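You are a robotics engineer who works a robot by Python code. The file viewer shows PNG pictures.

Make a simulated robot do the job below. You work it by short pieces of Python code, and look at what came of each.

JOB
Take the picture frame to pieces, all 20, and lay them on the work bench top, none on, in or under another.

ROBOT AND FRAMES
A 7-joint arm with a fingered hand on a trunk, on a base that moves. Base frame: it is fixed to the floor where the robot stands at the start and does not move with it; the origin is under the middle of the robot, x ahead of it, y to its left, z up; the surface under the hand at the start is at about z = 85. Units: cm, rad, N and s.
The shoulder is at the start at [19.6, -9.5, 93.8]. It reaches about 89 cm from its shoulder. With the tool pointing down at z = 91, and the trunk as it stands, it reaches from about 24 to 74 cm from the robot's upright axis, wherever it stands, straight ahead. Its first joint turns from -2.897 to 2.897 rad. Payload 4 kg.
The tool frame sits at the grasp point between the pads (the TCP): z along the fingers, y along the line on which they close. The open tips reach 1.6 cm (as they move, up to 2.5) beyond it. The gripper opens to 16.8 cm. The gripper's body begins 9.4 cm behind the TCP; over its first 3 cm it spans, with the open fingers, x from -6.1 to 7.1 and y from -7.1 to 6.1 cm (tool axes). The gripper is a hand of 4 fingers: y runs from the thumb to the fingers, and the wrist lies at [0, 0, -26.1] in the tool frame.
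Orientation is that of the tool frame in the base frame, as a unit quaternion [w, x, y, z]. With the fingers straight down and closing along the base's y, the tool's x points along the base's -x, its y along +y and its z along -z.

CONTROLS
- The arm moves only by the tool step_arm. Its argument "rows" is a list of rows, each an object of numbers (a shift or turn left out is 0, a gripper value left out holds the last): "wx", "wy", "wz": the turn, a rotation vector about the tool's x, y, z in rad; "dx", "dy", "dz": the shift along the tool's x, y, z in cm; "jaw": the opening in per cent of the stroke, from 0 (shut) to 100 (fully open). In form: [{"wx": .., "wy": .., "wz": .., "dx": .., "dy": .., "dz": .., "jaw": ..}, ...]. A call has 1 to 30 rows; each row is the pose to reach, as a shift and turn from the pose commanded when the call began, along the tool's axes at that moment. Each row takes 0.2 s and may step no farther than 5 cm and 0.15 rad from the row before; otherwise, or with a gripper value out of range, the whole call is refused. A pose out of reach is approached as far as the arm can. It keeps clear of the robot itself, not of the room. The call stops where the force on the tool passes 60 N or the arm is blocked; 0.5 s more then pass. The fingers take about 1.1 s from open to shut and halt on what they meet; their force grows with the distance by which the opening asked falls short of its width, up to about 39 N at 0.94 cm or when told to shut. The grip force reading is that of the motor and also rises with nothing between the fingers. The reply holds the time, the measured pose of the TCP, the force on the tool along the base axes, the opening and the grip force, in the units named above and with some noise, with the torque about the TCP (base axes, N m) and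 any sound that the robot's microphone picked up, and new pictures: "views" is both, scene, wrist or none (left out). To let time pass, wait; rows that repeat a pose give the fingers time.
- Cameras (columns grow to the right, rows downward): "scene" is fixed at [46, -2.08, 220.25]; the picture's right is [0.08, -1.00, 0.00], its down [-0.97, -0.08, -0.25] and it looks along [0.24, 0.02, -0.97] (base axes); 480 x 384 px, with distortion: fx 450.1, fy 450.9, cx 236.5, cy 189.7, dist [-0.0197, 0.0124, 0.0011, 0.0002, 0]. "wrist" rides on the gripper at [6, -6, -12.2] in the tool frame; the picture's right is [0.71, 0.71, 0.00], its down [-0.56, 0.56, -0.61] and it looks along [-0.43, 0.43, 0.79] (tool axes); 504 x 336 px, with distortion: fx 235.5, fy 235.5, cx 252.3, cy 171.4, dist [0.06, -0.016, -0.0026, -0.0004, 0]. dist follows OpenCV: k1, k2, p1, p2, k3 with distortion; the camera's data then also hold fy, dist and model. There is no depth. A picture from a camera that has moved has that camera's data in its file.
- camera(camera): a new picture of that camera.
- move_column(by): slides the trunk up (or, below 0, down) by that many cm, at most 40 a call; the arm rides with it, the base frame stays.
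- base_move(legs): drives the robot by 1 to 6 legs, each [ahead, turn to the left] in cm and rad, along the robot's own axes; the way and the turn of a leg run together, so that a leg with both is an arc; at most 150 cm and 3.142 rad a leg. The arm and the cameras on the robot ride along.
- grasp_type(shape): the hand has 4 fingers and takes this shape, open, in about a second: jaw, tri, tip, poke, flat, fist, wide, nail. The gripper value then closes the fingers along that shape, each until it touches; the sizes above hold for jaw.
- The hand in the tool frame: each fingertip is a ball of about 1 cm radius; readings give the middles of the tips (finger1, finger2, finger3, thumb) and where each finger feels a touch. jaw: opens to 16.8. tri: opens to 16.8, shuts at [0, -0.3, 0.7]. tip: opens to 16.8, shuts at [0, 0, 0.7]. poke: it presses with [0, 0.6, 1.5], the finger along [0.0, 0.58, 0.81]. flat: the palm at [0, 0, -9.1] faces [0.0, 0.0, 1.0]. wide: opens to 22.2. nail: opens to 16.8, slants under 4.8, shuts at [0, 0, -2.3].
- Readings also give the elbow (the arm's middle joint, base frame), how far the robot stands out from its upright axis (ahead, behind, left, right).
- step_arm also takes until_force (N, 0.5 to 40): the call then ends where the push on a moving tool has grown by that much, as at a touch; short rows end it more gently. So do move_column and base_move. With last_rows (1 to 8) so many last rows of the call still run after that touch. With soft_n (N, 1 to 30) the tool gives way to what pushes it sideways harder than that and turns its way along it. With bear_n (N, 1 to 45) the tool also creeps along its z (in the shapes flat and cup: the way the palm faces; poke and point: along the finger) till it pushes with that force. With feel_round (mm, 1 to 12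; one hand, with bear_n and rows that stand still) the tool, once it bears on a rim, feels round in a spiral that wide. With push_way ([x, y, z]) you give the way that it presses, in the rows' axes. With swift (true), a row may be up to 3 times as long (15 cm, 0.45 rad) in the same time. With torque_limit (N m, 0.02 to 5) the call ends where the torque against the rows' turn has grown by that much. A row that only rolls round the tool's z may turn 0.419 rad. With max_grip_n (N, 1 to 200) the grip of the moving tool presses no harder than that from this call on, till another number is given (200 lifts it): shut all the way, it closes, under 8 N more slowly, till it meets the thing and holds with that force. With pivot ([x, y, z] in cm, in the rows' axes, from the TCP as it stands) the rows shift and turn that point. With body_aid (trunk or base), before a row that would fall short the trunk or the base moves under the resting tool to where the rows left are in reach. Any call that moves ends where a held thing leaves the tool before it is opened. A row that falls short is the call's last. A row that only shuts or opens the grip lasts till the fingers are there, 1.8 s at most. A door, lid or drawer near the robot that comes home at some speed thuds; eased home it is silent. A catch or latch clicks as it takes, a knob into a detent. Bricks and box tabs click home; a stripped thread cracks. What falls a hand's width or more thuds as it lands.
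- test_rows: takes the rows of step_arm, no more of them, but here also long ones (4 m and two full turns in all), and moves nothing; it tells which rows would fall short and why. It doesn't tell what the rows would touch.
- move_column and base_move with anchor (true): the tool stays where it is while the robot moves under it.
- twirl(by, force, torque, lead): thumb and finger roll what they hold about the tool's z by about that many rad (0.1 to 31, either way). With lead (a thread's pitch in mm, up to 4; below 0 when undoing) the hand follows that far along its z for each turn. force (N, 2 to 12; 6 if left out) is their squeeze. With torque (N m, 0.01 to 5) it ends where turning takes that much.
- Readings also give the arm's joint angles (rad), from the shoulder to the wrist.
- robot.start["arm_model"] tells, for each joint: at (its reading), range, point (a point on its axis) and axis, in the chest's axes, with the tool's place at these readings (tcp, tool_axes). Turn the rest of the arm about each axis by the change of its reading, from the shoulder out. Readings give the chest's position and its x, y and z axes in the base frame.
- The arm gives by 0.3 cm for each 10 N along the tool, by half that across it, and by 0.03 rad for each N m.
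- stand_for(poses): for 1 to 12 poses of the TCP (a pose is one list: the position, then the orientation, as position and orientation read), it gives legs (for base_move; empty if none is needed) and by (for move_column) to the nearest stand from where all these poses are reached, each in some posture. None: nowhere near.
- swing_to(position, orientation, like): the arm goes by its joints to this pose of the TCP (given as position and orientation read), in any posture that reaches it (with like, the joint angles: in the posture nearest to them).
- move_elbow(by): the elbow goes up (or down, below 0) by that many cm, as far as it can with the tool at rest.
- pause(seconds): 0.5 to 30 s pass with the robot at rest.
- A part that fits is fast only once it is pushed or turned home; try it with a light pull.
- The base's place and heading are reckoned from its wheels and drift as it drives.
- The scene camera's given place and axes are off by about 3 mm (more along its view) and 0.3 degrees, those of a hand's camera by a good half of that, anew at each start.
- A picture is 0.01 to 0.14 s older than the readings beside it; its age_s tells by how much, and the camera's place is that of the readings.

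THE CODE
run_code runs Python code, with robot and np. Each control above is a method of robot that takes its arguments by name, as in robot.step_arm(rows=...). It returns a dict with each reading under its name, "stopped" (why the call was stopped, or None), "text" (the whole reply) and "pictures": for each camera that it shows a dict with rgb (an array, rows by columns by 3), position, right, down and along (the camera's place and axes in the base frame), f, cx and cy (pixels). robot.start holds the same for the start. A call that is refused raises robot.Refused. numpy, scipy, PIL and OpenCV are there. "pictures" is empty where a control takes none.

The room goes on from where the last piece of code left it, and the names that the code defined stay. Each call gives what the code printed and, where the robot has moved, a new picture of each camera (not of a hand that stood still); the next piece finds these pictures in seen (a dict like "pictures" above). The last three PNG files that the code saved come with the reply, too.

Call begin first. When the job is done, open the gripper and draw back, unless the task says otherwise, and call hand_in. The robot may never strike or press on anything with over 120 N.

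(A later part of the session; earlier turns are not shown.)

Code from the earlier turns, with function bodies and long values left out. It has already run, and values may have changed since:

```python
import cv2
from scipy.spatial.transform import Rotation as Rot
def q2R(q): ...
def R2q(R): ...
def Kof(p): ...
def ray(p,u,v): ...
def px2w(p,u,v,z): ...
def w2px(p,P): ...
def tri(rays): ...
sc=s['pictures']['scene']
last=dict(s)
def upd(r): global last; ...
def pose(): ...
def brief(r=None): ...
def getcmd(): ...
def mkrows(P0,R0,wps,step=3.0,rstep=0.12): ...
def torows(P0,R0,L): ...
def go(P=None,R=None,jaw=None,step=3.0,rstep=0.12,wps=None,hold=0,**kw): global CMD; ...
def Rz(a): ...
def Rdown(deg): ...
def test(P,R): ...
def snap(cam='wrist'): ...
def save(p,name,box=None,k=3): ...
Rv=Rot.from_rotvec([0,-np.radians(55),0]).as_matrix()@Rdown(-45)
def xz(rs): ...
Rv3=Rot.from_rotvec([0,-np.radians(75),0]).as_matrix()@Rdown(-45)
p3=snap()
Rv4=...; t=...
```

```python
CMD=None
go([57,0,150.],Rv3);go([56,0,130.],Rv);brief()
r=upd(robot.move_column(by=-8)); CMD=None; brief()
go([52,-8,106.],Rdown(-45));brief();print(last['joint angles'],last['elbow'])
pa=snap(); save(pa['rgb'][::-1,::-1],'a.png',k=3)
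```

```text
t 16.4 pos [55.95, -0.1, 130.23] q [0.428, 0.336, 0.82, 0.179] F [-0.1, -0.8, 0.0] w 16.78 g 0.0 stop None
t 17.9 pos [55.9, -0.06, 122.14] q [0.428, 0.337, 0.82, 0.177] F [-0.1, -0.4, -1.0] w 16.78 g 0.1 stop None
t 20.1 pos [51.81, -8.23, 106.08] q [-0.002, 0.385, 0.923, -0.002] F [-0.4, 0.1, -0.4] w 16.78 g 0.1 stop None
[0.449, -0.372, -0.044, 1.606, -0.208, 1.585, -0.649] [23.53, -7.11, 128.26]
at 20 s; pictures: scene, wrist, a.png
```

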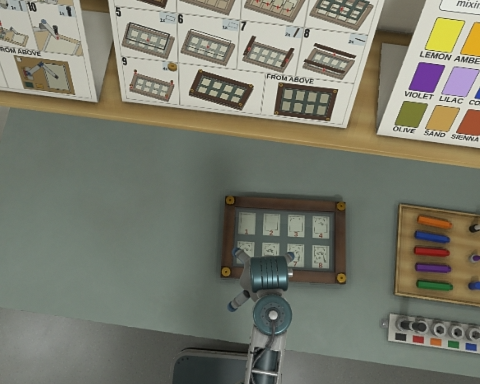

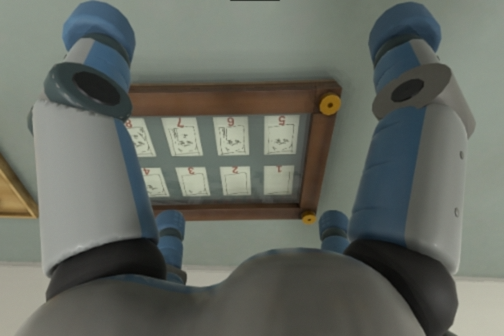

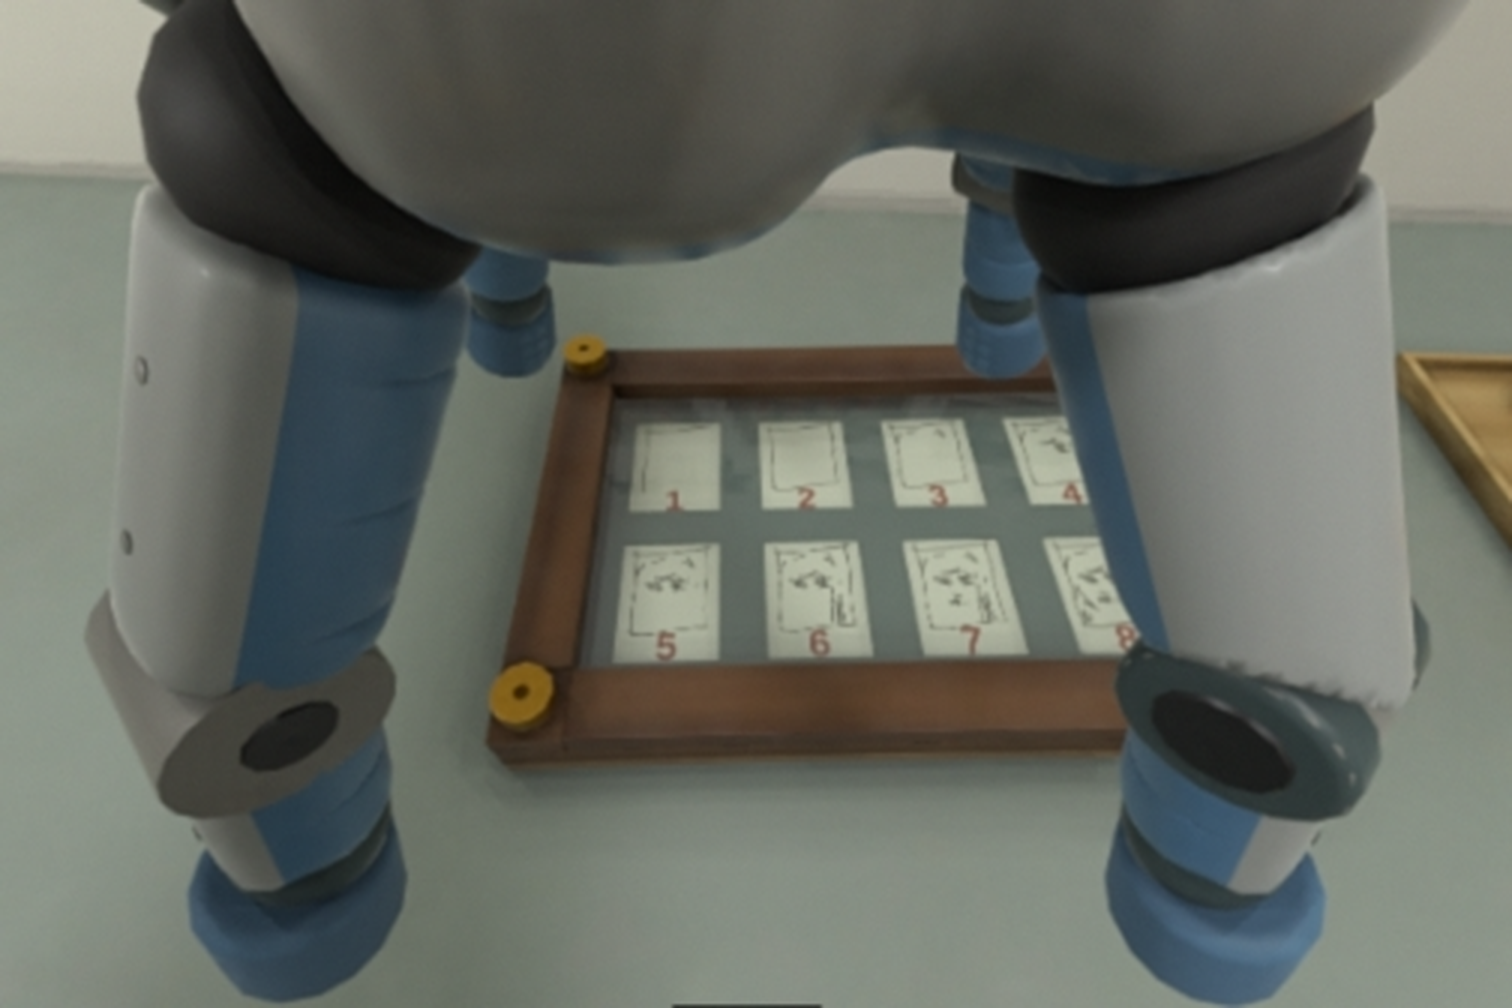

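```python
go([51,1.7,95.],Rdown(-45));brief()
pb=snap(); save(pb['rgb'][::-1,::-1],'a.png',box=(130,80,380,290),k=5)
go([45,1.7,90.],Rdown(-45));brief()
pc=snap(); save(pc['rgb'][::-1,::-1],'b.png',box=(130,80,380,290),k=5)
```

```text
t 21.6 pos [51.0, 1.56, 95.1] q [0.0, 0.385, 0.923, -0.003] F [0.0, -0.2, -0.1] w 16.78 g 0.0 stop None
t 22.6 pos [44.65, 1.68, 90.14] q [0.002, 0.384, 0.923, -0.002] F [0.2, -0.5, 0.9] w 16.78 g 0.0 stop None
at 23 s; pictures: scene, wrist, a.png, b.png
```

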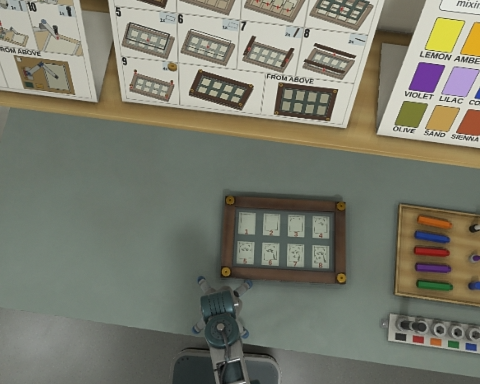

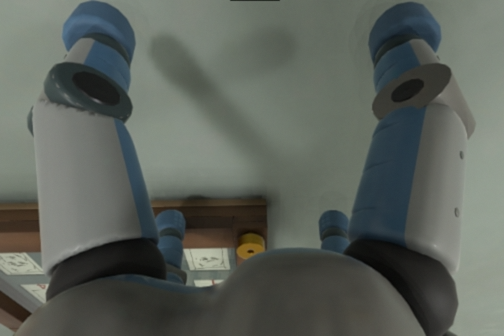

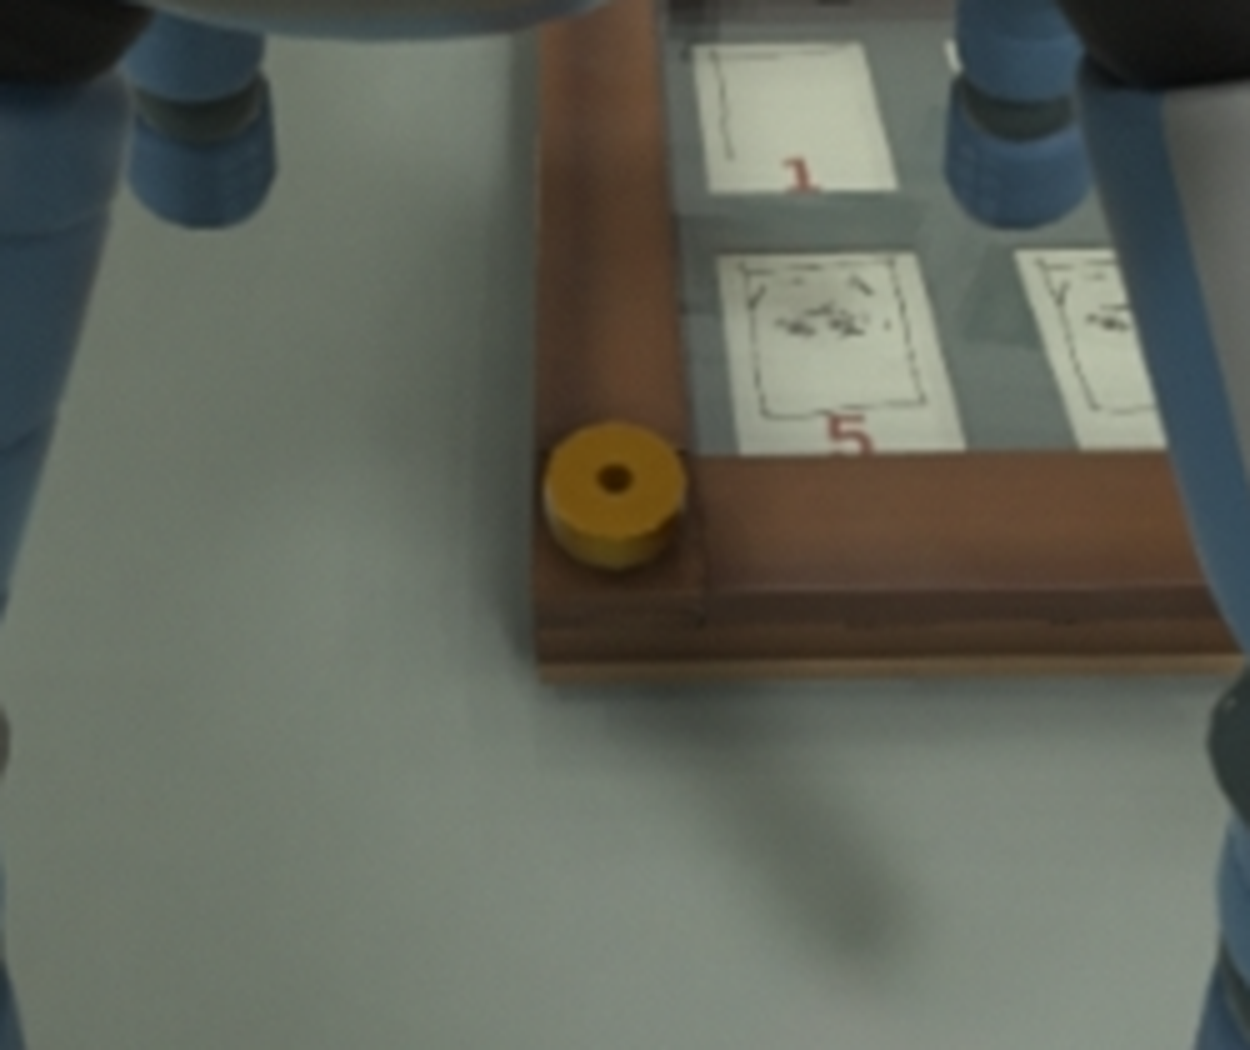

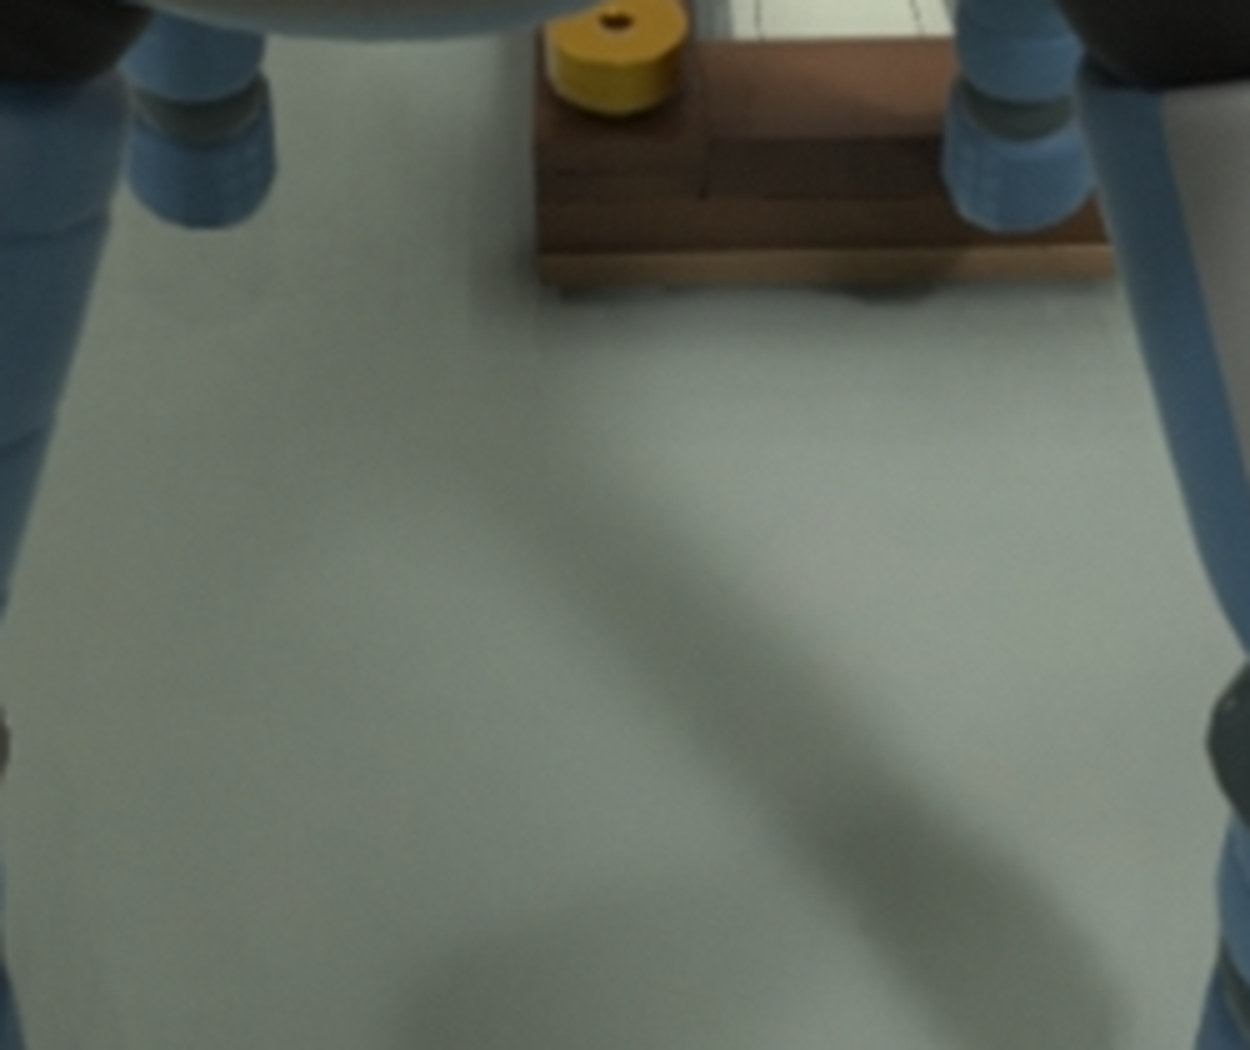

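```python
go([45,1.7,97.]);brief()
def fl(X,Y,box=(0,0),k=3): return 504-(box[0]+X/k)-0.5,336-(box[1]+Y/k)-0.5
B=(130,80)
print('nut',tri([ray(pb,*fl(615,478,B,5)),ray(pc,*fl(616,20,B,5)),ray(pa,*fl(521,691))]))
print('nutFL',tri([ray(sc,229.6,199.7),ray(pa,*fl(584,348))]))
for n,a,b in [('bottom corner',(542,684),(542,284)),('plate top',(538,664),(538,251)),('bar top notch',(706,588),(709,139)),('bar bot',(704,624),(706,198)),('bar top inner',(800,455),(800,39)),('nut front bottom',(613,572),(614,116))]:
    print(n,tri([ray(pb,*fl(*a,B,5)),ray(pc,*fl(*b,B,5))]))
print(px2w(pb,*fl(546,485,B,5),89.5),px2w(pb,*fl(685,480,B,5),89.5))
```

```text
t 23.7 pos [44.8, 1.65, 97.32] q [0.0, 0.384, 0.923, -0.001] F [0.2, 0.5, -0.2] w 16.78 g 0.0 stop None
nut (array([54.7 ,  1.4 , 90.08]), [0.0548237498229339, 0.05150080316216609, 0.0957739208779905])
nutFL (array([75.75,  2.1 , 90.14]), [0.2076144223907494, 0.20761442239074251])
bottom corner (array([53.02,  2.81, 85.12]), [0.0029507072507671513, 0.002950707250767323])
plate top (array([53.  ,  2.86, 86.06]), [0.004152419335944124, 0.004152419335943574])
bar top notch (array([53.24, -0.31, 88.59]), [0.029682666640949686, 0.029682666640952832])
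bar bot (array([53.27, -0.36, 87.18]), [0.022135815329063783, 0.022135815329061417])
bar top inner (array([56.18, -2.28, 88.67]), [0.007518641154485269, 0.007518641154481406])
nut front bottom (array([53.31,  1.4 , 89.05]), [0.014813073891643446, 0.014813073891643758])
[54.88  2.64 89.5 ] [55.    0.08 89.5 ]
at 24 s; pictures: scene, wrist
```

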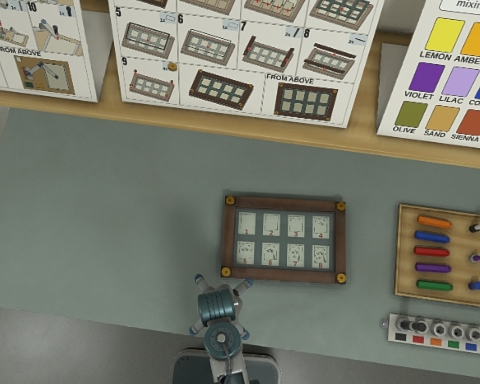

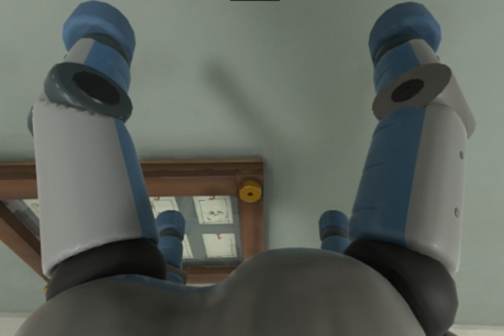

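```python
go([48,15,100.],Rdown(0))
for sh in ['nail','tip']:
    r=upd(robot.grasp_type(shape=sh)); print(sh,r['gripper_width'],r['fingertips'])
    for j in [60,40,30,25,20,15,10,5,0]:
        r=go(jaw=j,hold=2); print(j,r['gripper_width'],r['grasp_force'],r['fingertips'])
        if j==20: save(snap(),sh+'.png',k=2)
print(r['text'])
```

```text
nail 16.78 [[12.22, 0.02, -1.09], [-0.04, 9.33, 0.67], [-12.22, 0.04, -1.15], [-0.01, -9.26, 0.72]]
60 10.07 0.0 [[12.42, -0.02, -1.31], [-0.06, 6.06, 0.67], [-12.35, 0.03, -1.22], [-0.02, -6.02, 0.64]]
40 6.76 0.0 [[12.42, -0.01, -1.2], [-0.01, 4.24, 0.11], [-12.36, 0.01, -1.22], [-0.02, -4.17, 0.11]]
30 5.06 0.1 [[12.35, -0.03, -1.29], [0.01, 3.49, -2.01], [-12.49, 0.02, -1.32], [0.03, -3.49, -2.02]]
25 4.15 0.0 [[12.35, -0.03, -1.29], [0.01, 2.95, -2.25], [-12.49, 0.02, -1.32], [0.03, -2.98, -2.33]]
20 3.41 0.2 [[12.31, -0.11, -1.15], [0.07, 2.55, -2.34], [-12.31, 0.02, -1.17], [0.06, -2.69, -2.42]]
15 2.53 0.1 [[12.42, 0.04, -1.27], [-0.02, 2.26, -2.19], [-12.44, 0.06, -1.25], [-0.02, -2.16, -2.4]]
10 1.65 0.0 [[12.42, 0.04, -1.27], [0.04, 1.78, -2.37], [-12.44, 0.06, -1.25], [0.08, -1.77, -2.29]]
5 0.76 0.1 [[12.35, -0.02, -1.15], [0.0, 1.37, -2.35], [-12.35, 0.01, -1.14], [0.01, -1.36, -2.25]]
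0 0.02 38.8 [[11.32, -0.01, -0.29], [0.03, 0.64, -2.53], [-11.15, 0.0, -0.31], [0.01, -0.58, -2.49]]
tip 16.59 [[12.24, -0.03, -1.17], [-0.1, 8.84, 0.89], [-12.25, 0.06, -1.14], [0.0, -8.83, 0.78]]
60 10.1 0.0 [[12.41, -0.03, -1.3], [-0.03, 6.04, 0.65], [-12.37, -0.08, -1.27], [-0.05, -5.92, 0.75]]
40 6.71 0.1 [[12.28, 0.02, -1.24], [0.02, 4.14, 0.59], [-12.37, -0.08, -1.27], [-0.01, -4.29, 0.66]]
30 5.04 0.2 [[12.39, -0.01, -1.31], [-0.09, 3.36, 0.69], [-12.53, -0.03, -1.34], [0.03, -3.46, 0.66]]
25 4.17 0.0 [[12.2, 0.02, -1.33], [-0.01, 2.98, 0.6], [-12.36, 0.03, -1.23], [0.03, -2.92, 0.74]]
20 3.29 0.1 [[12.35, 0.08, -1.24], [0.0, 2.56, 0.63], [-12.39, -0.06, -1.28], [-0.02, -2.6, 0.72]]
15 2.56 0.0 [[12.35, 0.08, -1.24], [-0.01, 2.18, 0.55], [-12.39, -0.06, -1.28], [-0.05, -2.2, 0.65]]
10 1.67 0.0 [[12.4, 0.03, -1.22], [-0.02, 1.71, 0.65], [-12.39, -0.06, -1.28], [-0.02, -1.7, 0.6]]
5 1.1 12.9 [[11.57, 0.02, -0.5], [0.03, 0.39, 0.23], [-11.54, -0.04, -0.47], [0.04, -0.99, 0.29]]
0 0.02 39.6 [[11.37, 0.05, -0.48], [0.04, 0.46, 0.55], [-11.39, 0.0, -0.52], [0.08, -0.61, 0.52]]
t: 53.3
position: [47.77, 14.75, 100.05]
orientation: [-0.004, 0.003, 1.0, 0.001]
force: [0.6, 0.0, -0.4]
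mean force: [-0.01, -0.09, -0.07]
wrist_torque: [-0.02, 0.02, -0.01]
gripper_width: 0.02
grasp_force: 39.6
shape: tip
fingertips: [[11.37, 0.05, -0.48], [0.04, 0.46, 0.55], [-11.39, 0.0, -0.52], [0.08, -0.61, 0.52]]
joint angles: [0.162, -0.754, -0.054, 1.822, -0.023, 1.379, -0.949]
elbow: [24.21, -1.22, 128.28]
joints allow a turn about the tool's z of: [4.363, -2.094]
trunk travel left (down, up): [-50.2, 8.8]
robot x, y, heading: [-0.05, -0.09, -0.001]
stands out: [60.5, 25.5, 26.7, 26.7]
chest position: [0.05, -0.06, 101.86]
chest axes: [[1.0, 0.0, 0.0], [0.0, 1.0, -0.0001], [0.0, 0.0001, 1.0]]
at 53 s; pictures: scene, wrist, nail.png, tip.png
```

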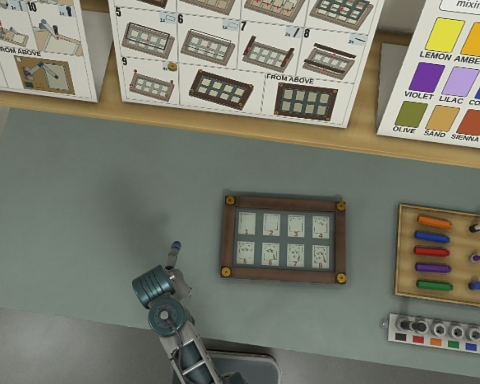

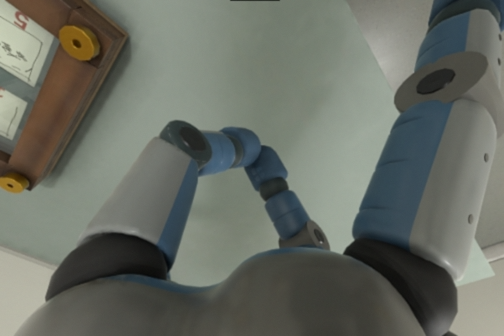

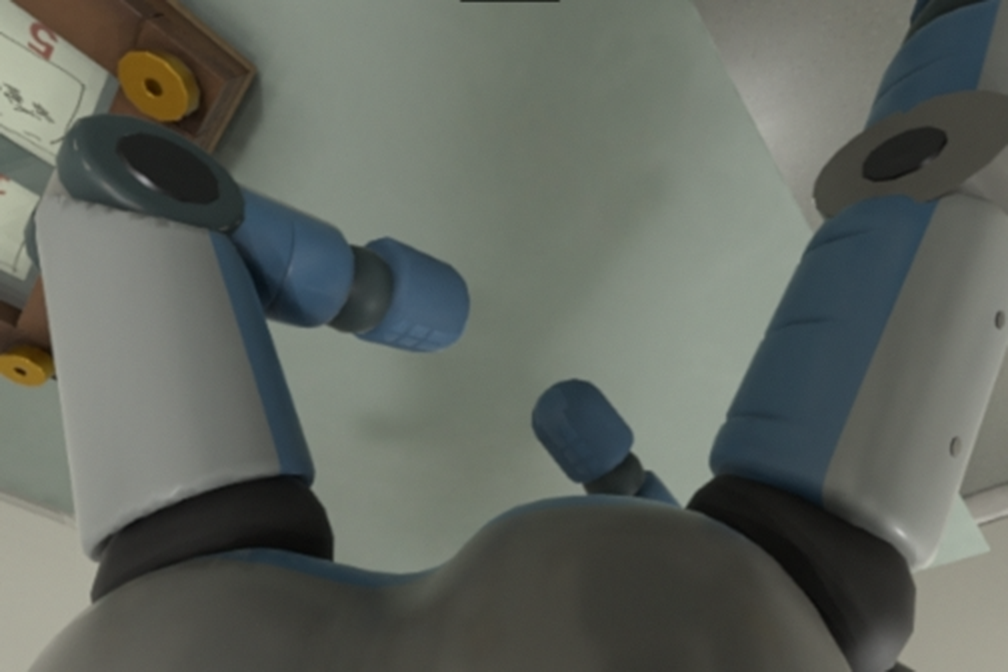

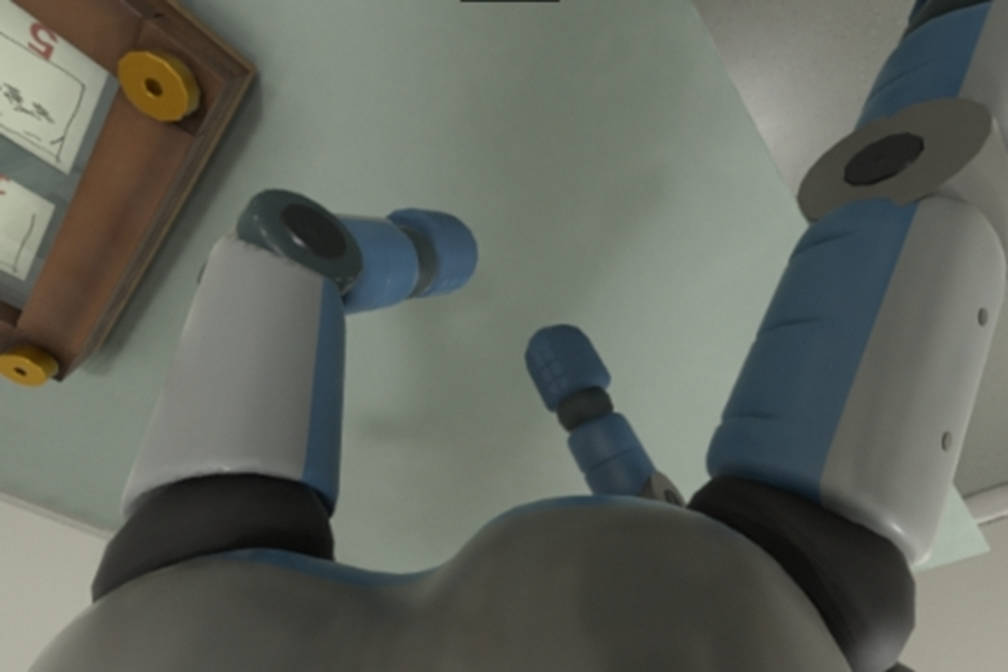

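```python
def extra(r=None):
    r=r or last
    known={'text','pictures','stopped','t','position','orientation','force','wrist_torque','gripper_width','grasp_force','shape','fingertips','joint angles','elbow','trunk travel left (down, up)','robot x, y, heading','stands out','chest position','chest axes',"joints allow a turn about the tool's z of"}
    return {k:v for k,v in r.items() if k not in known}
def tipsw(r=None):
    r=r or last
    return np.array(r['position'])+np.array(r['fingertips'])@q2R(r['orientation']).T
go(jaw=20,hold=2)
go([56,24,89.],Rdown(0))
r=go([56,24,85.5],step=0.25,until_force=2); brief(); print(extra()); print(tipsw())
r=upd(robot.pause(seconds=0.6)); brief(); print(extra())
go([56,24,90.]);
r=upd(robot.grasp_type(shape='nail')); go(jaw=20,hold=2)
go([56,24,87.])
r=go([56,24,82.5],step=0.25,until_force=2); brief(); print(extra()); print(tipsw())
r=upd(robot.pause(seconds=0.6)); brief(); print(extra());print(tipsw())
```

```text
STOPPED: stopped in row 11: the force on the tool changed by as much as was asked; the commanded pose now lies on the row's line, as far along as the tool got
t 59.0 pos [55.81, 23.94, 86.83] q [-0.002, 0.003, 1.0, 0.0] F [-0.7, 0.5, 0.6] w 3.38 g 0.0 stop stopped in row 11: the force on the tool changed by as much as was asked; the commanded pose now lies on the row's line, as far along as the tool got
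{'touch': [None, None, None, [-0.25, -2.73, 1.81]], 'stopped in row 11': "the force on the tool changed by as much as was asked; the commanded pose now lies on the row's line, as far along as the tool got"}
[[43.39 24.06 88.08]
 [55.8  26.48 86.12]
 [68.22 23.93 88.13]
 [55.77 21.36 86.1 ]]
t 59.6 pos [55.88, 23.81, 86.78] q [-0.002, 0.003, 1.0, 0.0] F [-0.8, 0.6, 0.5] w 3.38 g 0.1 stop None
{'mean force': [-0.24, 0.04, 0.22], 'touch': [None, None, None, [-0.53, -2.73, 1.78]]}
STOPPED: stopped in row 12: the force on the tool changed by as much as was asked; the commanded pose now lies on the row's line, as far along as the tool got
t 67.5 pos [55.83, 24.2, 84.45] q [-0.001, 0.003, 1.0, 0.0] F [0.0, 0.5, 2.5] w 3.38 g 0.0 stop stopped in row 12: the force on the tool changed by as much as was asked; the commanded pose now lies on the row's line, as far along as the tool got
{'touch': [[12.52, -0.05, -0.52], None, [-12.51, 0.06, -0.5], None], 'stopped in row 12': "the force on the tool changed by as much as was asked; the commanded pose now lies on the row's line, as far along as the tool got"}
[[43.35 24.23 85.79]
 [55.9  26.84 86.83]
 [68.31 24.13 85.75]
 [55.81 21.6  86.76]]
t 68.1 pos [55.83, 24.2, 84.45] q [-0.001, 0.003, 1.0, 0.0] F [-1.5, -0.4, 1.6] w 3.38 g 0.0 stop None
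{'mean force': [-0.42, -0.4, 1.18], 'touch': [[12.47, 0.02, -0.41], None, [-12.47, 0.0, -0.51], None]}
[[43.31 24.18 85.81]
 [55.9  26.84 86.83]
 [68.31 24.13 85.75]
 [55.81 21.6  86.76]]
at 68 s; pictures: scene, wrist
```

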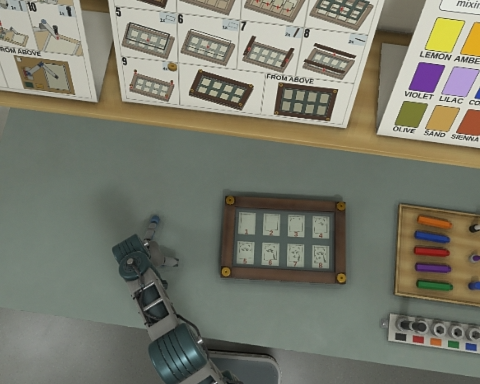

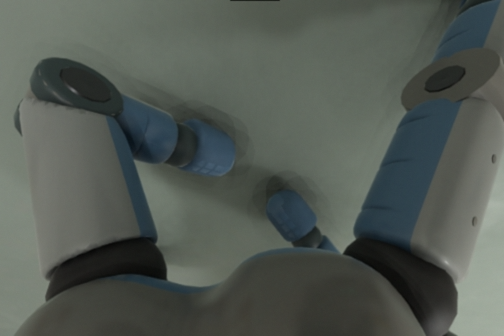

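```python
for n in (3,5):
    r=go(hold=9,bear_n=n); brief(); print(extra()); print(tipsw())
save(snap(),'a.png',k=2)
go([56,24,92.]);brief();print(tipsw())
```

```text
t 70.3 pos [55.95, 24.18, 84.33] q [0.0, 0.003, 1.0, 0.0] F [-0.7, -0.5, 2.2] w 3.38 g 0.0 stop None
{'mean force': [-0.28, 0.16, 2.29], 'touch': [[12.52, -0.04, -0.5], None, [-12.4, -0.03, -0.5], None]}
[[43.4  24.2  85.82]
 [56.02 26.82 86.71]
 [68.43 24.11 85.65]
 [55.92 21.58 86.64]]
t 72.8 pos [55.9, 24.15, 84.5] q [0.001, 0.002, 1.0, 0.0] F [-1.6, 1.2, 5.4] w 3.38 g 0.0 stop None
{'mean force': [-0.26, -0.13, 5.38], 'touch': [[12.29, -0.07, -0.46], None, [-12.37, 0.02, -0.49], None]}
[[43.59 24.16 85.81]
 [55.96 26.79 86.88]
 [68.24 24.12 85.74]
 [55.87 21.55 86.81]]
t 73.9 pos [56.15, 23.66, 91.72] q [-0.002, 0.003, 1.0, -0.001] F [0.3, -0.5, -0.5] w 3.38 g 0.1 stop None
[[43.76 23.71 93.04]
 [56.23 26.3  94.09]
 [68.57 23.6  92.96]
 [56.13 21.06 94.04]]
at 74 s; pictures: scene, wrist, a.png
```

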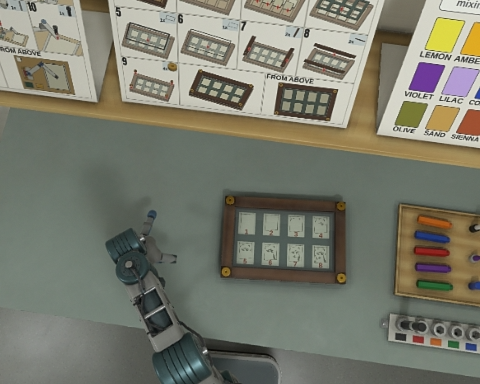

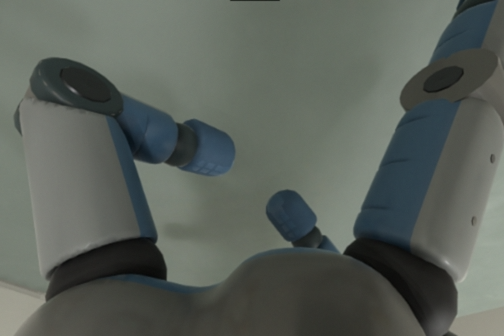

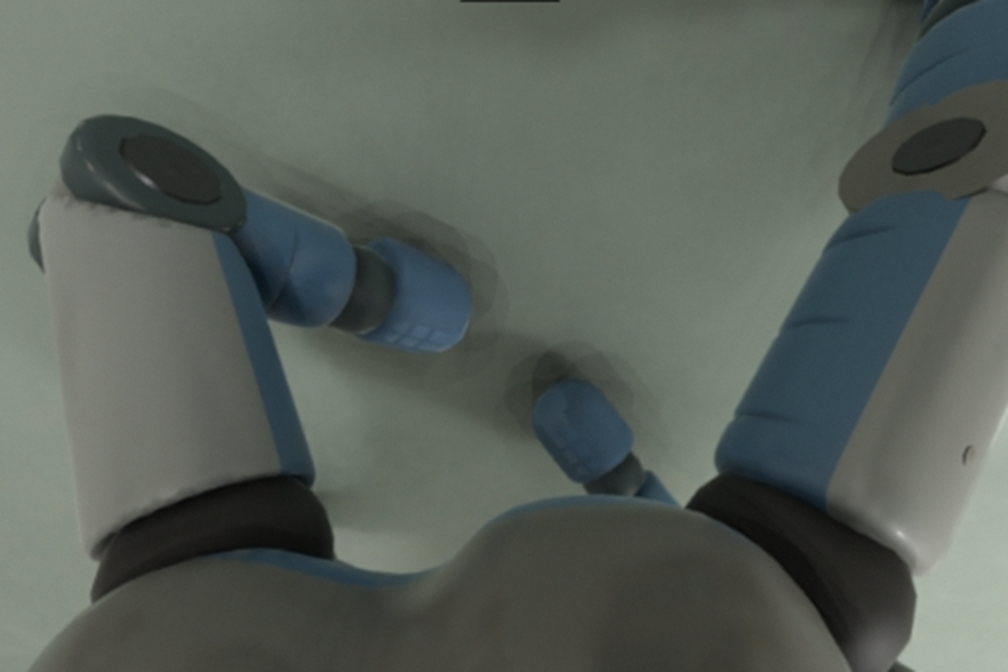

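```python
def meas(n=2):
    Ps=[np.array(last['position'])];qs=[Rot.from_matrix(q2R(last['orientation']))]
    for i in range(n):
        r=upd(robot.pause(seconds=0.5)); Ps.append(np.array(r['position'])); qs.append(Rot.from_matrix(q2R(r['orientation'])))
    return np.mean(Ps[1:],0),Rot.concatenate(qs[1:]).mean().as_matrix()
def fine(P,R=None,tol=0.08,it=3,**kw):
    global CMD
    P=np.array(P,float)
    if R is None: R=getcmd()[1]
    r=go(P,R,**kw)
    if r['stopped']: return r
    for i in range(it):
        Pm,Rm=meas()
        e=np.linalg.norm(Pm-P); er=np.linalg.norm(Rot.from_matrix(Rm.T@R).as_rotvec())
        if e<tol and er<0.006: break
        CMD=(Pm,Rm); r=go(P,R)
    CMD=(P,R)
    return last
def shape(sh,jaw=None):
    upd(robot.grasp_type(shape=sh))
    if jaw is not None: go(jaw=jaw,hold=1)
shape('tip',27)
fine([54.7,1.4,94.],Rdown(0));brief()
pd=snap()
print(w2px(pd,[54.7,1.4,90.08]))
save(pd,'a.png',box=(150,60,350,220),k=6)
```

```text
t 84.1 pos [54.51, 1.41, 93.95] q [-0.001, 0.001, 1.0, 0.003] F [0.3, -0.3, -0.7] w 4.59 g 0.1 stop None
[[249.93 133.39]]
at 84 s; pictures: scene, wrist, a.png
```

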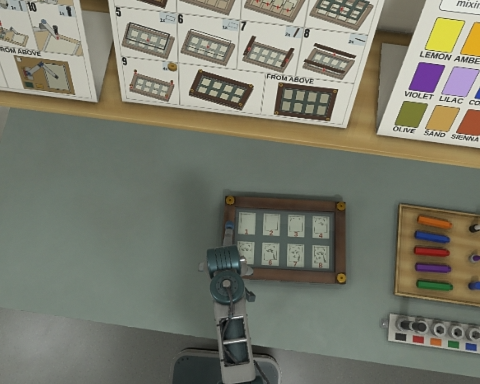

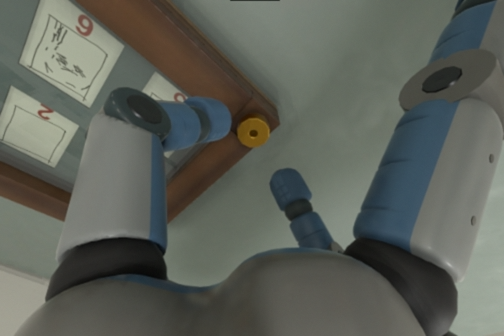

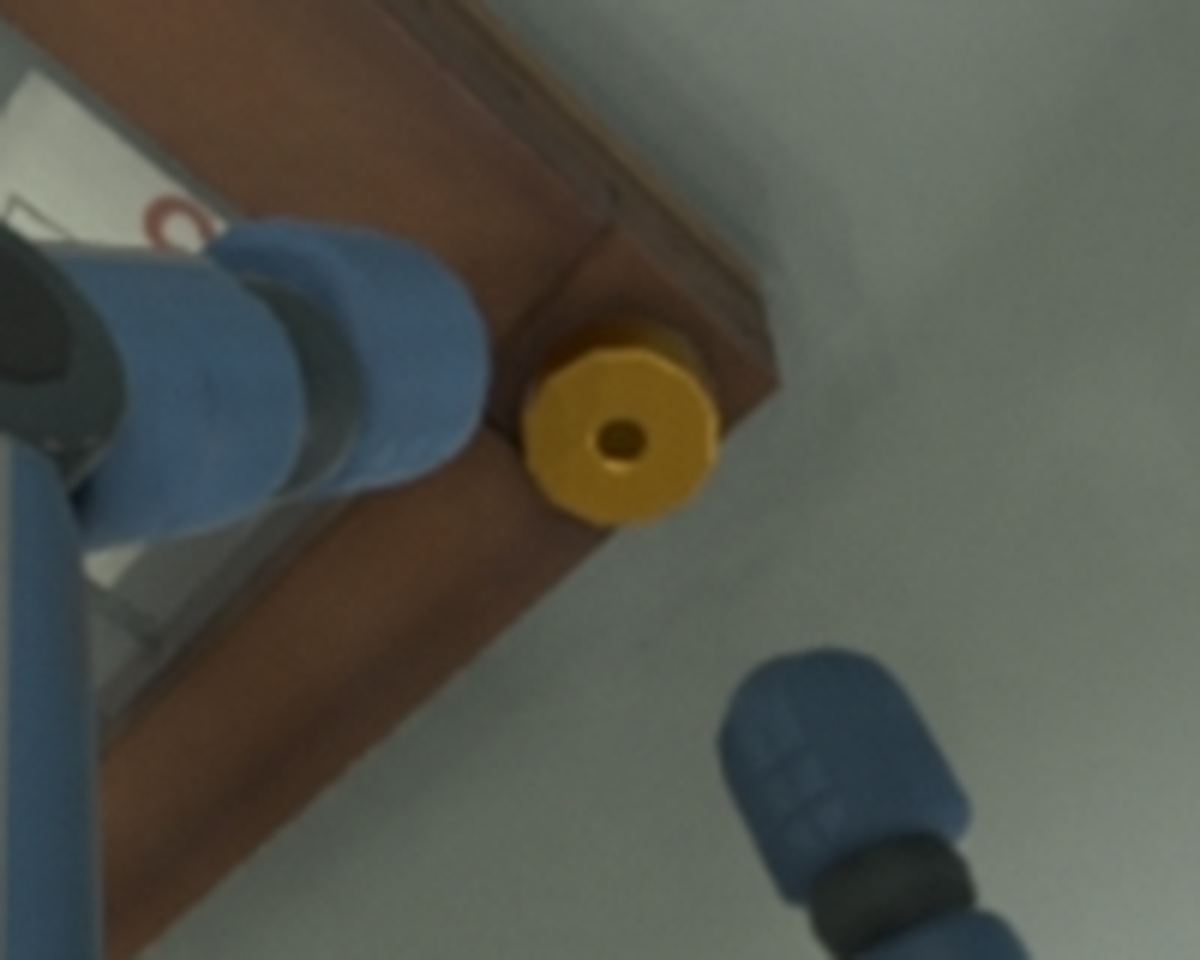

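```python
def findhole(p,P,rad=8):
    u,v=w2px(p,P)[0]
    a=p['rgb'].astype(float)
    k=6
    x0,y0=int(round(u))-25,int(round(v))-25
    c=cv2.resize(a[y0:y0+51,x0:x0+51],None,fx=k,fy=k,interpolation=cv2.INTER_CUBIC)
    yel=c[...,0]-c[...,2]
    m=(yel>0.72*np.percentile(yel[100:206,100:206],85)).astype(np.uint8)
    cs,h=cv2.findContours(m,cv2.RETR_CCOMP,cv2.CHAIN_APPROX_NONE)
    best=None
    for ci,hi in zip(cs,h[0]):
        if hi[3]>=0 and cv2.contourArea(ci)>100:
            M=cv2.moments(ci);cx,cy=M['m10']/M['m00'],M['m01']/M['m00']
            d=np.hypot(cx-153,cy-153)
            if best is None or d<best[0]: best=(d,cx,cy)
    if best is None: return None
    return x0+(best[1]+.5)/k-.5,y0+(best[2]+.5)/k-.5
def snapm():
    Pm,Rm=meas(2)
    r=robot.camera(camera='wrist'); p=r['pictures']['wrist']; p['P']=Pm;p['R']=Rm
    if 'position' in r: p['P1']=np.array(r['position']);p['R1']=q2R(r['orientation'])
    return p
N1=np.array([54.7,1.4,90.05])
cal=[]
for yaw,d in [(0,(0,0,4)),(-60,(0,0,4)),(-110,(0,0,4)),(-110,(-2,1,12)),(0,(-2,-2,12)),(70,(0,0,4)),(140,(0,0,4)),(140,(2,2,12)),(60,(3,-3,5))]:
    go(N1+d,Rdown(yaw),rstep=0.14); p=snapm(); h=findhole(p,N1); print(yaw,d,h,w2px(p,N1),last['joint angles'][-1],'P1' in p)
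    cal.append((p,h))
go(N1+[0,0,4],Rdown(0))
```

```text
0 (0, 0, 4) (252.99150090797752, 132.4745871869589) [[250.01 132.93]] -1.34 False
-60 (0, 0, 4) (251.2973030163127, 131.22181825176978) [[250.99 133.37]] -0.358 False
-110 (0, 0, 4) (250.17507371328333, 131.42062292389804) [[253.93 130.43]] 0.473 False
-110 (-2, 1, 12) (267.097976831457, 109.310164790341) [[269.92 110.43]] 0.508 False
0 (-2, -2, 12) (252.91212936583307, 119.96446660335549) [[251.29 118.31]] -1.363 False
70 (0, 0, 4) (253.75486556131963, 135.52025056793138) [[251.3  132.07]] -2.513 False
140 (0, 0, 4) (252.1791447977771, 132.72410037391512) [[255.13 126.58]] -3.03 False
140 (2, 2, 12) None [[270.2  111.27]] -3.016 False
60 (3, -3, 5) None [[275.33 159.77]] -1.443 False
at 113 s; pictures: scene, wrist
```

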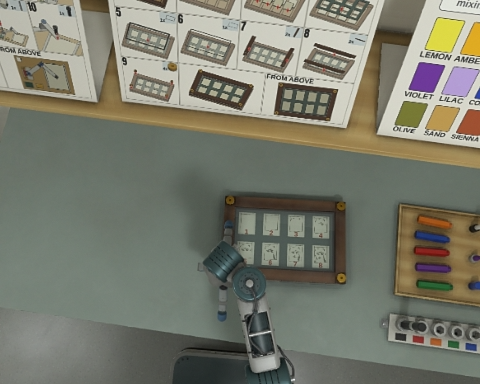

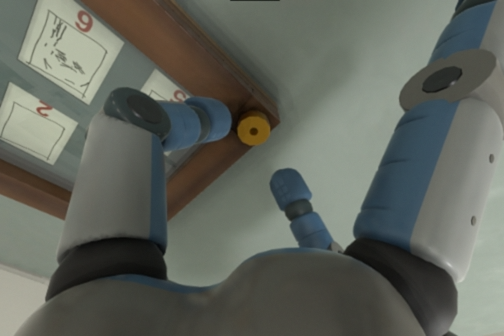

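```python
from scipy.optimize import least_squares
print(last['joint angles'])
Cn=np.array([6,-6,-12.2])
for p,h in cal: print((np.array(p['position'])-p['P'])@p['R'], np.array([p['right'],p['down'],p['along']])@p['R'][:,2])
Ct=np.mean([(np.array(p['position'])-p['P'])@p['R'] for p,h in cal],0)
At=np.mean([np.array([p['right'],p['down'],p['along']])@p['R'] for p,h in cal],0)
U,S,Vt=np.linalg.svd(At);At=U@Vt
print(Ct,At)
def recam(p,x):
    q=dict(p); A=At@Rot.from_rotvec(x[3:6]).as_matrix().T
    q['position']=p['P']+p['R']@(Ct+x[:3]); W=A@p['R'].T
    q['right'],q['down'],q['along']=W
    return q
def res(x):
    out=[]
    for p,h in cal:
        if h is None: continue
        out+=list(w2px(recam(p,x[3:]),x[:3])[0]-h)
    return np.r_[out,x[3:6]/0.15*0.6,x[6:9]/0.003*0.6]
f=least_squares(res,np.r_[N1,np.zeros(6)]); print(f.x[:6],f.x[6:]*1000,f.fun)
CX=f.x[3:]
```

```text
[1.3, -1.58, 0.728, 0.848, -0.646, 1.564, -0.648]
[  6.12  -6.1  -12.1 ] [ 0.   -0.61  0.79]
[  6.09  -5.98 -12.17] [-0.   -0.61  0.79]
[  6.11  -6.02 -12.16] [ 0.   -0.61  0.79]
[  6.08  -6.16 -12.22] [ 0.   -0.61  0.79]
[  6.07  -5.91 -12.38] [-0.   -0.61  0.79]
[  6.13  -6.17 -12.12] [ 0.   -0.61  0.79]
[  5.89  -6.12 -12.15] [ 0.   -0.61  0.79]
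[  6.14  -6.03 -12.25] [-0.   -0.61  0.79]
[  5.89  -6.02 -12.2 ] [-0.   -0.61  0.79]
[  6.06  -6.06 -12.19] [[ 0.71  0.71  0.  ]
 [-0.56  0.56 -0.61]
 [-0.43  0.43  0.79]]
[54.4   1.43 90.52 -0.01  0.02  0.  ] [-1.35  0.66 -0.61] [-0.16 -0.55  0.13  1.52  0.18 -0.63 -0.37  0.11  1.16  0.03  0.01 -1.12 -0.69  0.72 -0.03  0.09  0.02 -0.27  0.13 -0.12]
at 113 s; pictures: none, as the robot has not moved
```

```python
N1=np.array([54.42,1.43,90.3])
fine([54.42,1.43,92.],Rdown(0))
r=go([54.42,1.43,89.5],step=0.2,until_force=2); brief(); print(extra()); print(tipsw())
Pm,Rm=meas(); print(Pm, extra())
```

```text
t 120.7 pos [54.38, 0.85, 90.33] q [0.004, -0.002, 1.0, -0.01] F [-0.1, -4.5, 16.1] w 4.84 g 0.1 stop None
{}
[[41.97  0.83 91.43]
 [54.35  4.13 89.68]
 [66.81  0.93 91.71]
 [54.35 -2.35 89.76]]
[54.39  0.89 90.33] {'mean force': [1.5, -4.05, 19.94], 'touch': [None, None, None, [0.03, -3.33, 1.59]]}
at 123 s; pictures: scene, wrist
```

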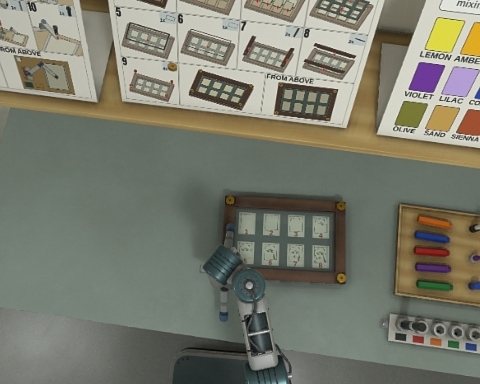

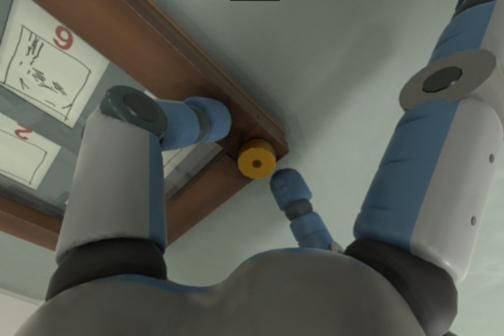

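```python
print(r['text'])
CMD=None
go([54.42,1.43,92.5]);brief();print(last['text'])
```

```text
t: 120.7
position: [54.38, 0.85, 90.33]
orientation: [0.004, -0.002, 1.0, -0.01]
force: [-0.1, -4.5, 16.1]
wrist_torque: [-0.44, -0.01, 0.06]
gripper_width: 4.84
grasp_force: 0.1
shape: tip
fingertips: [[12.4, 0.01, -1.2], [0.02, 3.29, 0.58], [-12.44, 0.0, -1.28], [0.05, -3.19, 0.63]]
joint angles: [1.482, -1.752, 0.935, 0.607, -0.716, 1.604, -0.588]
elbow: [30.05, -10.54, 111.91]
joints allow a turn about the tool's z of: [5.411, -2.967]
trunk travel left (down, up): [-47.8, 11.2]
robot x, y, heading: [-0.05, -0.09, -0.001]
stands out: [68.1, 25.5, 26.7, 26.7]
chest position: [-0.15, 0.14, 99.41]
chest axes: [[1.0, -0.0004, 0.0012], [0.0004, 1.0, 0.0004], [-0.0012, -0.0004, 1.0]]
t 127.5 pos [54.26, 1.81, 91.55] q [0.001, -0.002, 1.0, 0.0] F [-0.1, 0.3, -0.4] w 4.62 g 0.0 stop None
t: 127.5
position: [54.26, 1.81, 91.55]
orientation: [0.001, -0.002, 1.0, 0.0]
force: [-0.1, 0.3, -0.4]
wrist_torque: [-0.03, -0.03, -0.02]
gripper_width: 4.62
grasp_force: 0.0
shape: tip
fingertips: [[12.4, 0.01, -1.2], [0.02, 3.29, 0.58], [-12.44, 0.0, -1.28], [0.03, -3.2, 0.74]]
joint angles: [1.417, -1.7, 0.855, 0.712, -0.693, 1.576, -0.6]
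elbow: [29.93, -10.4, 113.9]
joints allow a turn about the tool's z of: [5.411, -2.967]
trunk travel left (down, up): [-47.8, 11.2]
robot x, y, heading: [-0.05, -0.09, -0.001]
stands out: [68.1, 25.5, 26.7, 26.7]
chest position: [0.1, -0.09, 99.49]
chest axes: [[1.0, 0.0006, 0.0], [-0.0006, 1.0, 0.0002], [0.0, -0.0002, 1.0]]
at 127 s; pictures: scene, wrist
```

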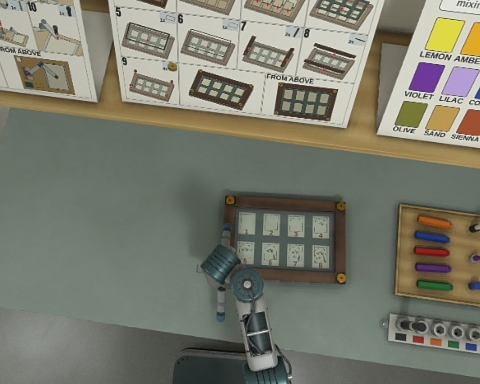

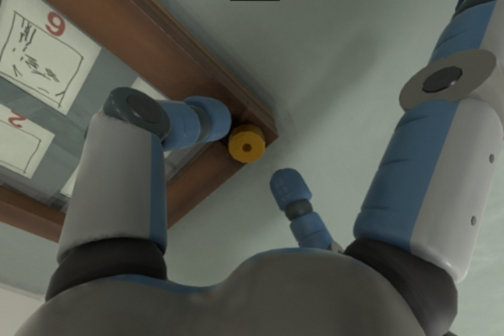

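```python
CMD=None
go([52,1.4,100.],Rdown(0))
r=upd(robot.swing_to(position=[52,1.4,100.],orientation=R2q(Rdown(0)),like=[0.3,-0.5,0,1.7,0,1.5,-1.3])); CMD=None; print(r['text'])
```

```text
t: 130.3
position: [51.95, 1.39, 100.07]
orientation: [-0.001, 0.0, 1.0, 0.002]
force: [0.8, 0.5, -0.4]
wrist_torque: [0.03, 0.02, -0.02]
gripper_width: 4.62
grasp_force: 0.1
shape: tip
fingertips: [[12.4, 0.01, -1.2], [0.02, 3.29, 0.58], [-12.44, 0.0, -1.28], [0.03, -3.2, 0.74]]
joint angles: [0.344, -0.559, -0.047, 1.728, -0.038, 1.463, -1.316]
elbow: [24.01, -5.13, 125.4]
trunk travel left (down, up): [-47.8, 11.2]
robot x, y, heading: [-0.05, -0.09, -0.001]
stands out: [65.7, 25.5, 26.7, 26.7]
chest position: [0.09, -0.08, 99.44]
chest axes: [[1.0, 0.0, 0.0001], [0.0, 1.0, 0.0002], [-0.0001, -0.0002, 1.0]]
at 130 s; pictures: scene, wrist
```

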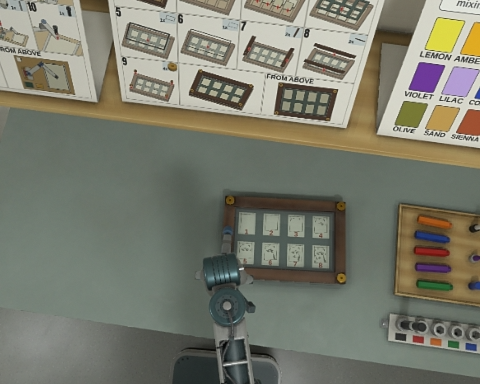

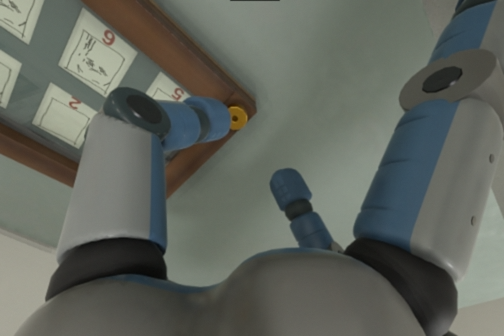

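```python
fine([54.42,1.43,93.],Rdown(0))
p=snapm(); h=findhole(p,N1); print(h,[px2w(recam(p,CX),*h,z) for z in (90.1,90.3,90.5)])
fine([54.45,1.43,90.7],step=0.5);brief();print(extra())
r=go(jaw=0,hold=2,max_grip_n=6);brief();print(extra(),r['fingertips'])
meas();brief();print(extra(),last['wrist_torque'])
save(snap(),'a.png',box=(150,80,350,240),k=6)
```

```text
(251.55882046146786, 138.98307047189886) [array([54.6 ,  1.71, 90.1 ]), array([54.51,  1.63, 90.3 ]), array([54.43,  1.55, 90.5 ])]
t 142.5 pos [54.53, 1.44, 90.71] q [0.002, 0.0, 1.0, -0.002] F [-0.9, 0.3, 0.5] w 4.62 g 0.1 stop None
{}
t 144.6 pos [54.43, 1.49, 90.6] q [0.002, 0.0, 1.0, -0.002] F [1.2, 0.5, 1.2] w 2.1 g 6.2 stop None
{'mean force': [0.02, -0.19, 0.07], 'touch': [None, [0.02, 1.28, 0.72], None, [0.02, -1.2, 0.59]]} [[10.58, -0.01, 0.07], [-0.01, 1.98, 0.73], [-10.69, 0.04, 0.12], [0.08, -1.96, 0.57]]
t 145.6 pos [54.43, 1.49, 90.6] q [0.002, 0.0, 1.0, -0.002] F [0.7, 0.1, 0.0] w 2.1 g 6.1 stop None
{'mean force': [0.47, -0.16, 0.64], 'touch': [None, [0.15, 1.31, 0.74], None, [-0.02, -1.18, 0.57]]} [-0.03, -0.05, -0.02]
at 146 s; pictures: scene, wrist, a.png
```

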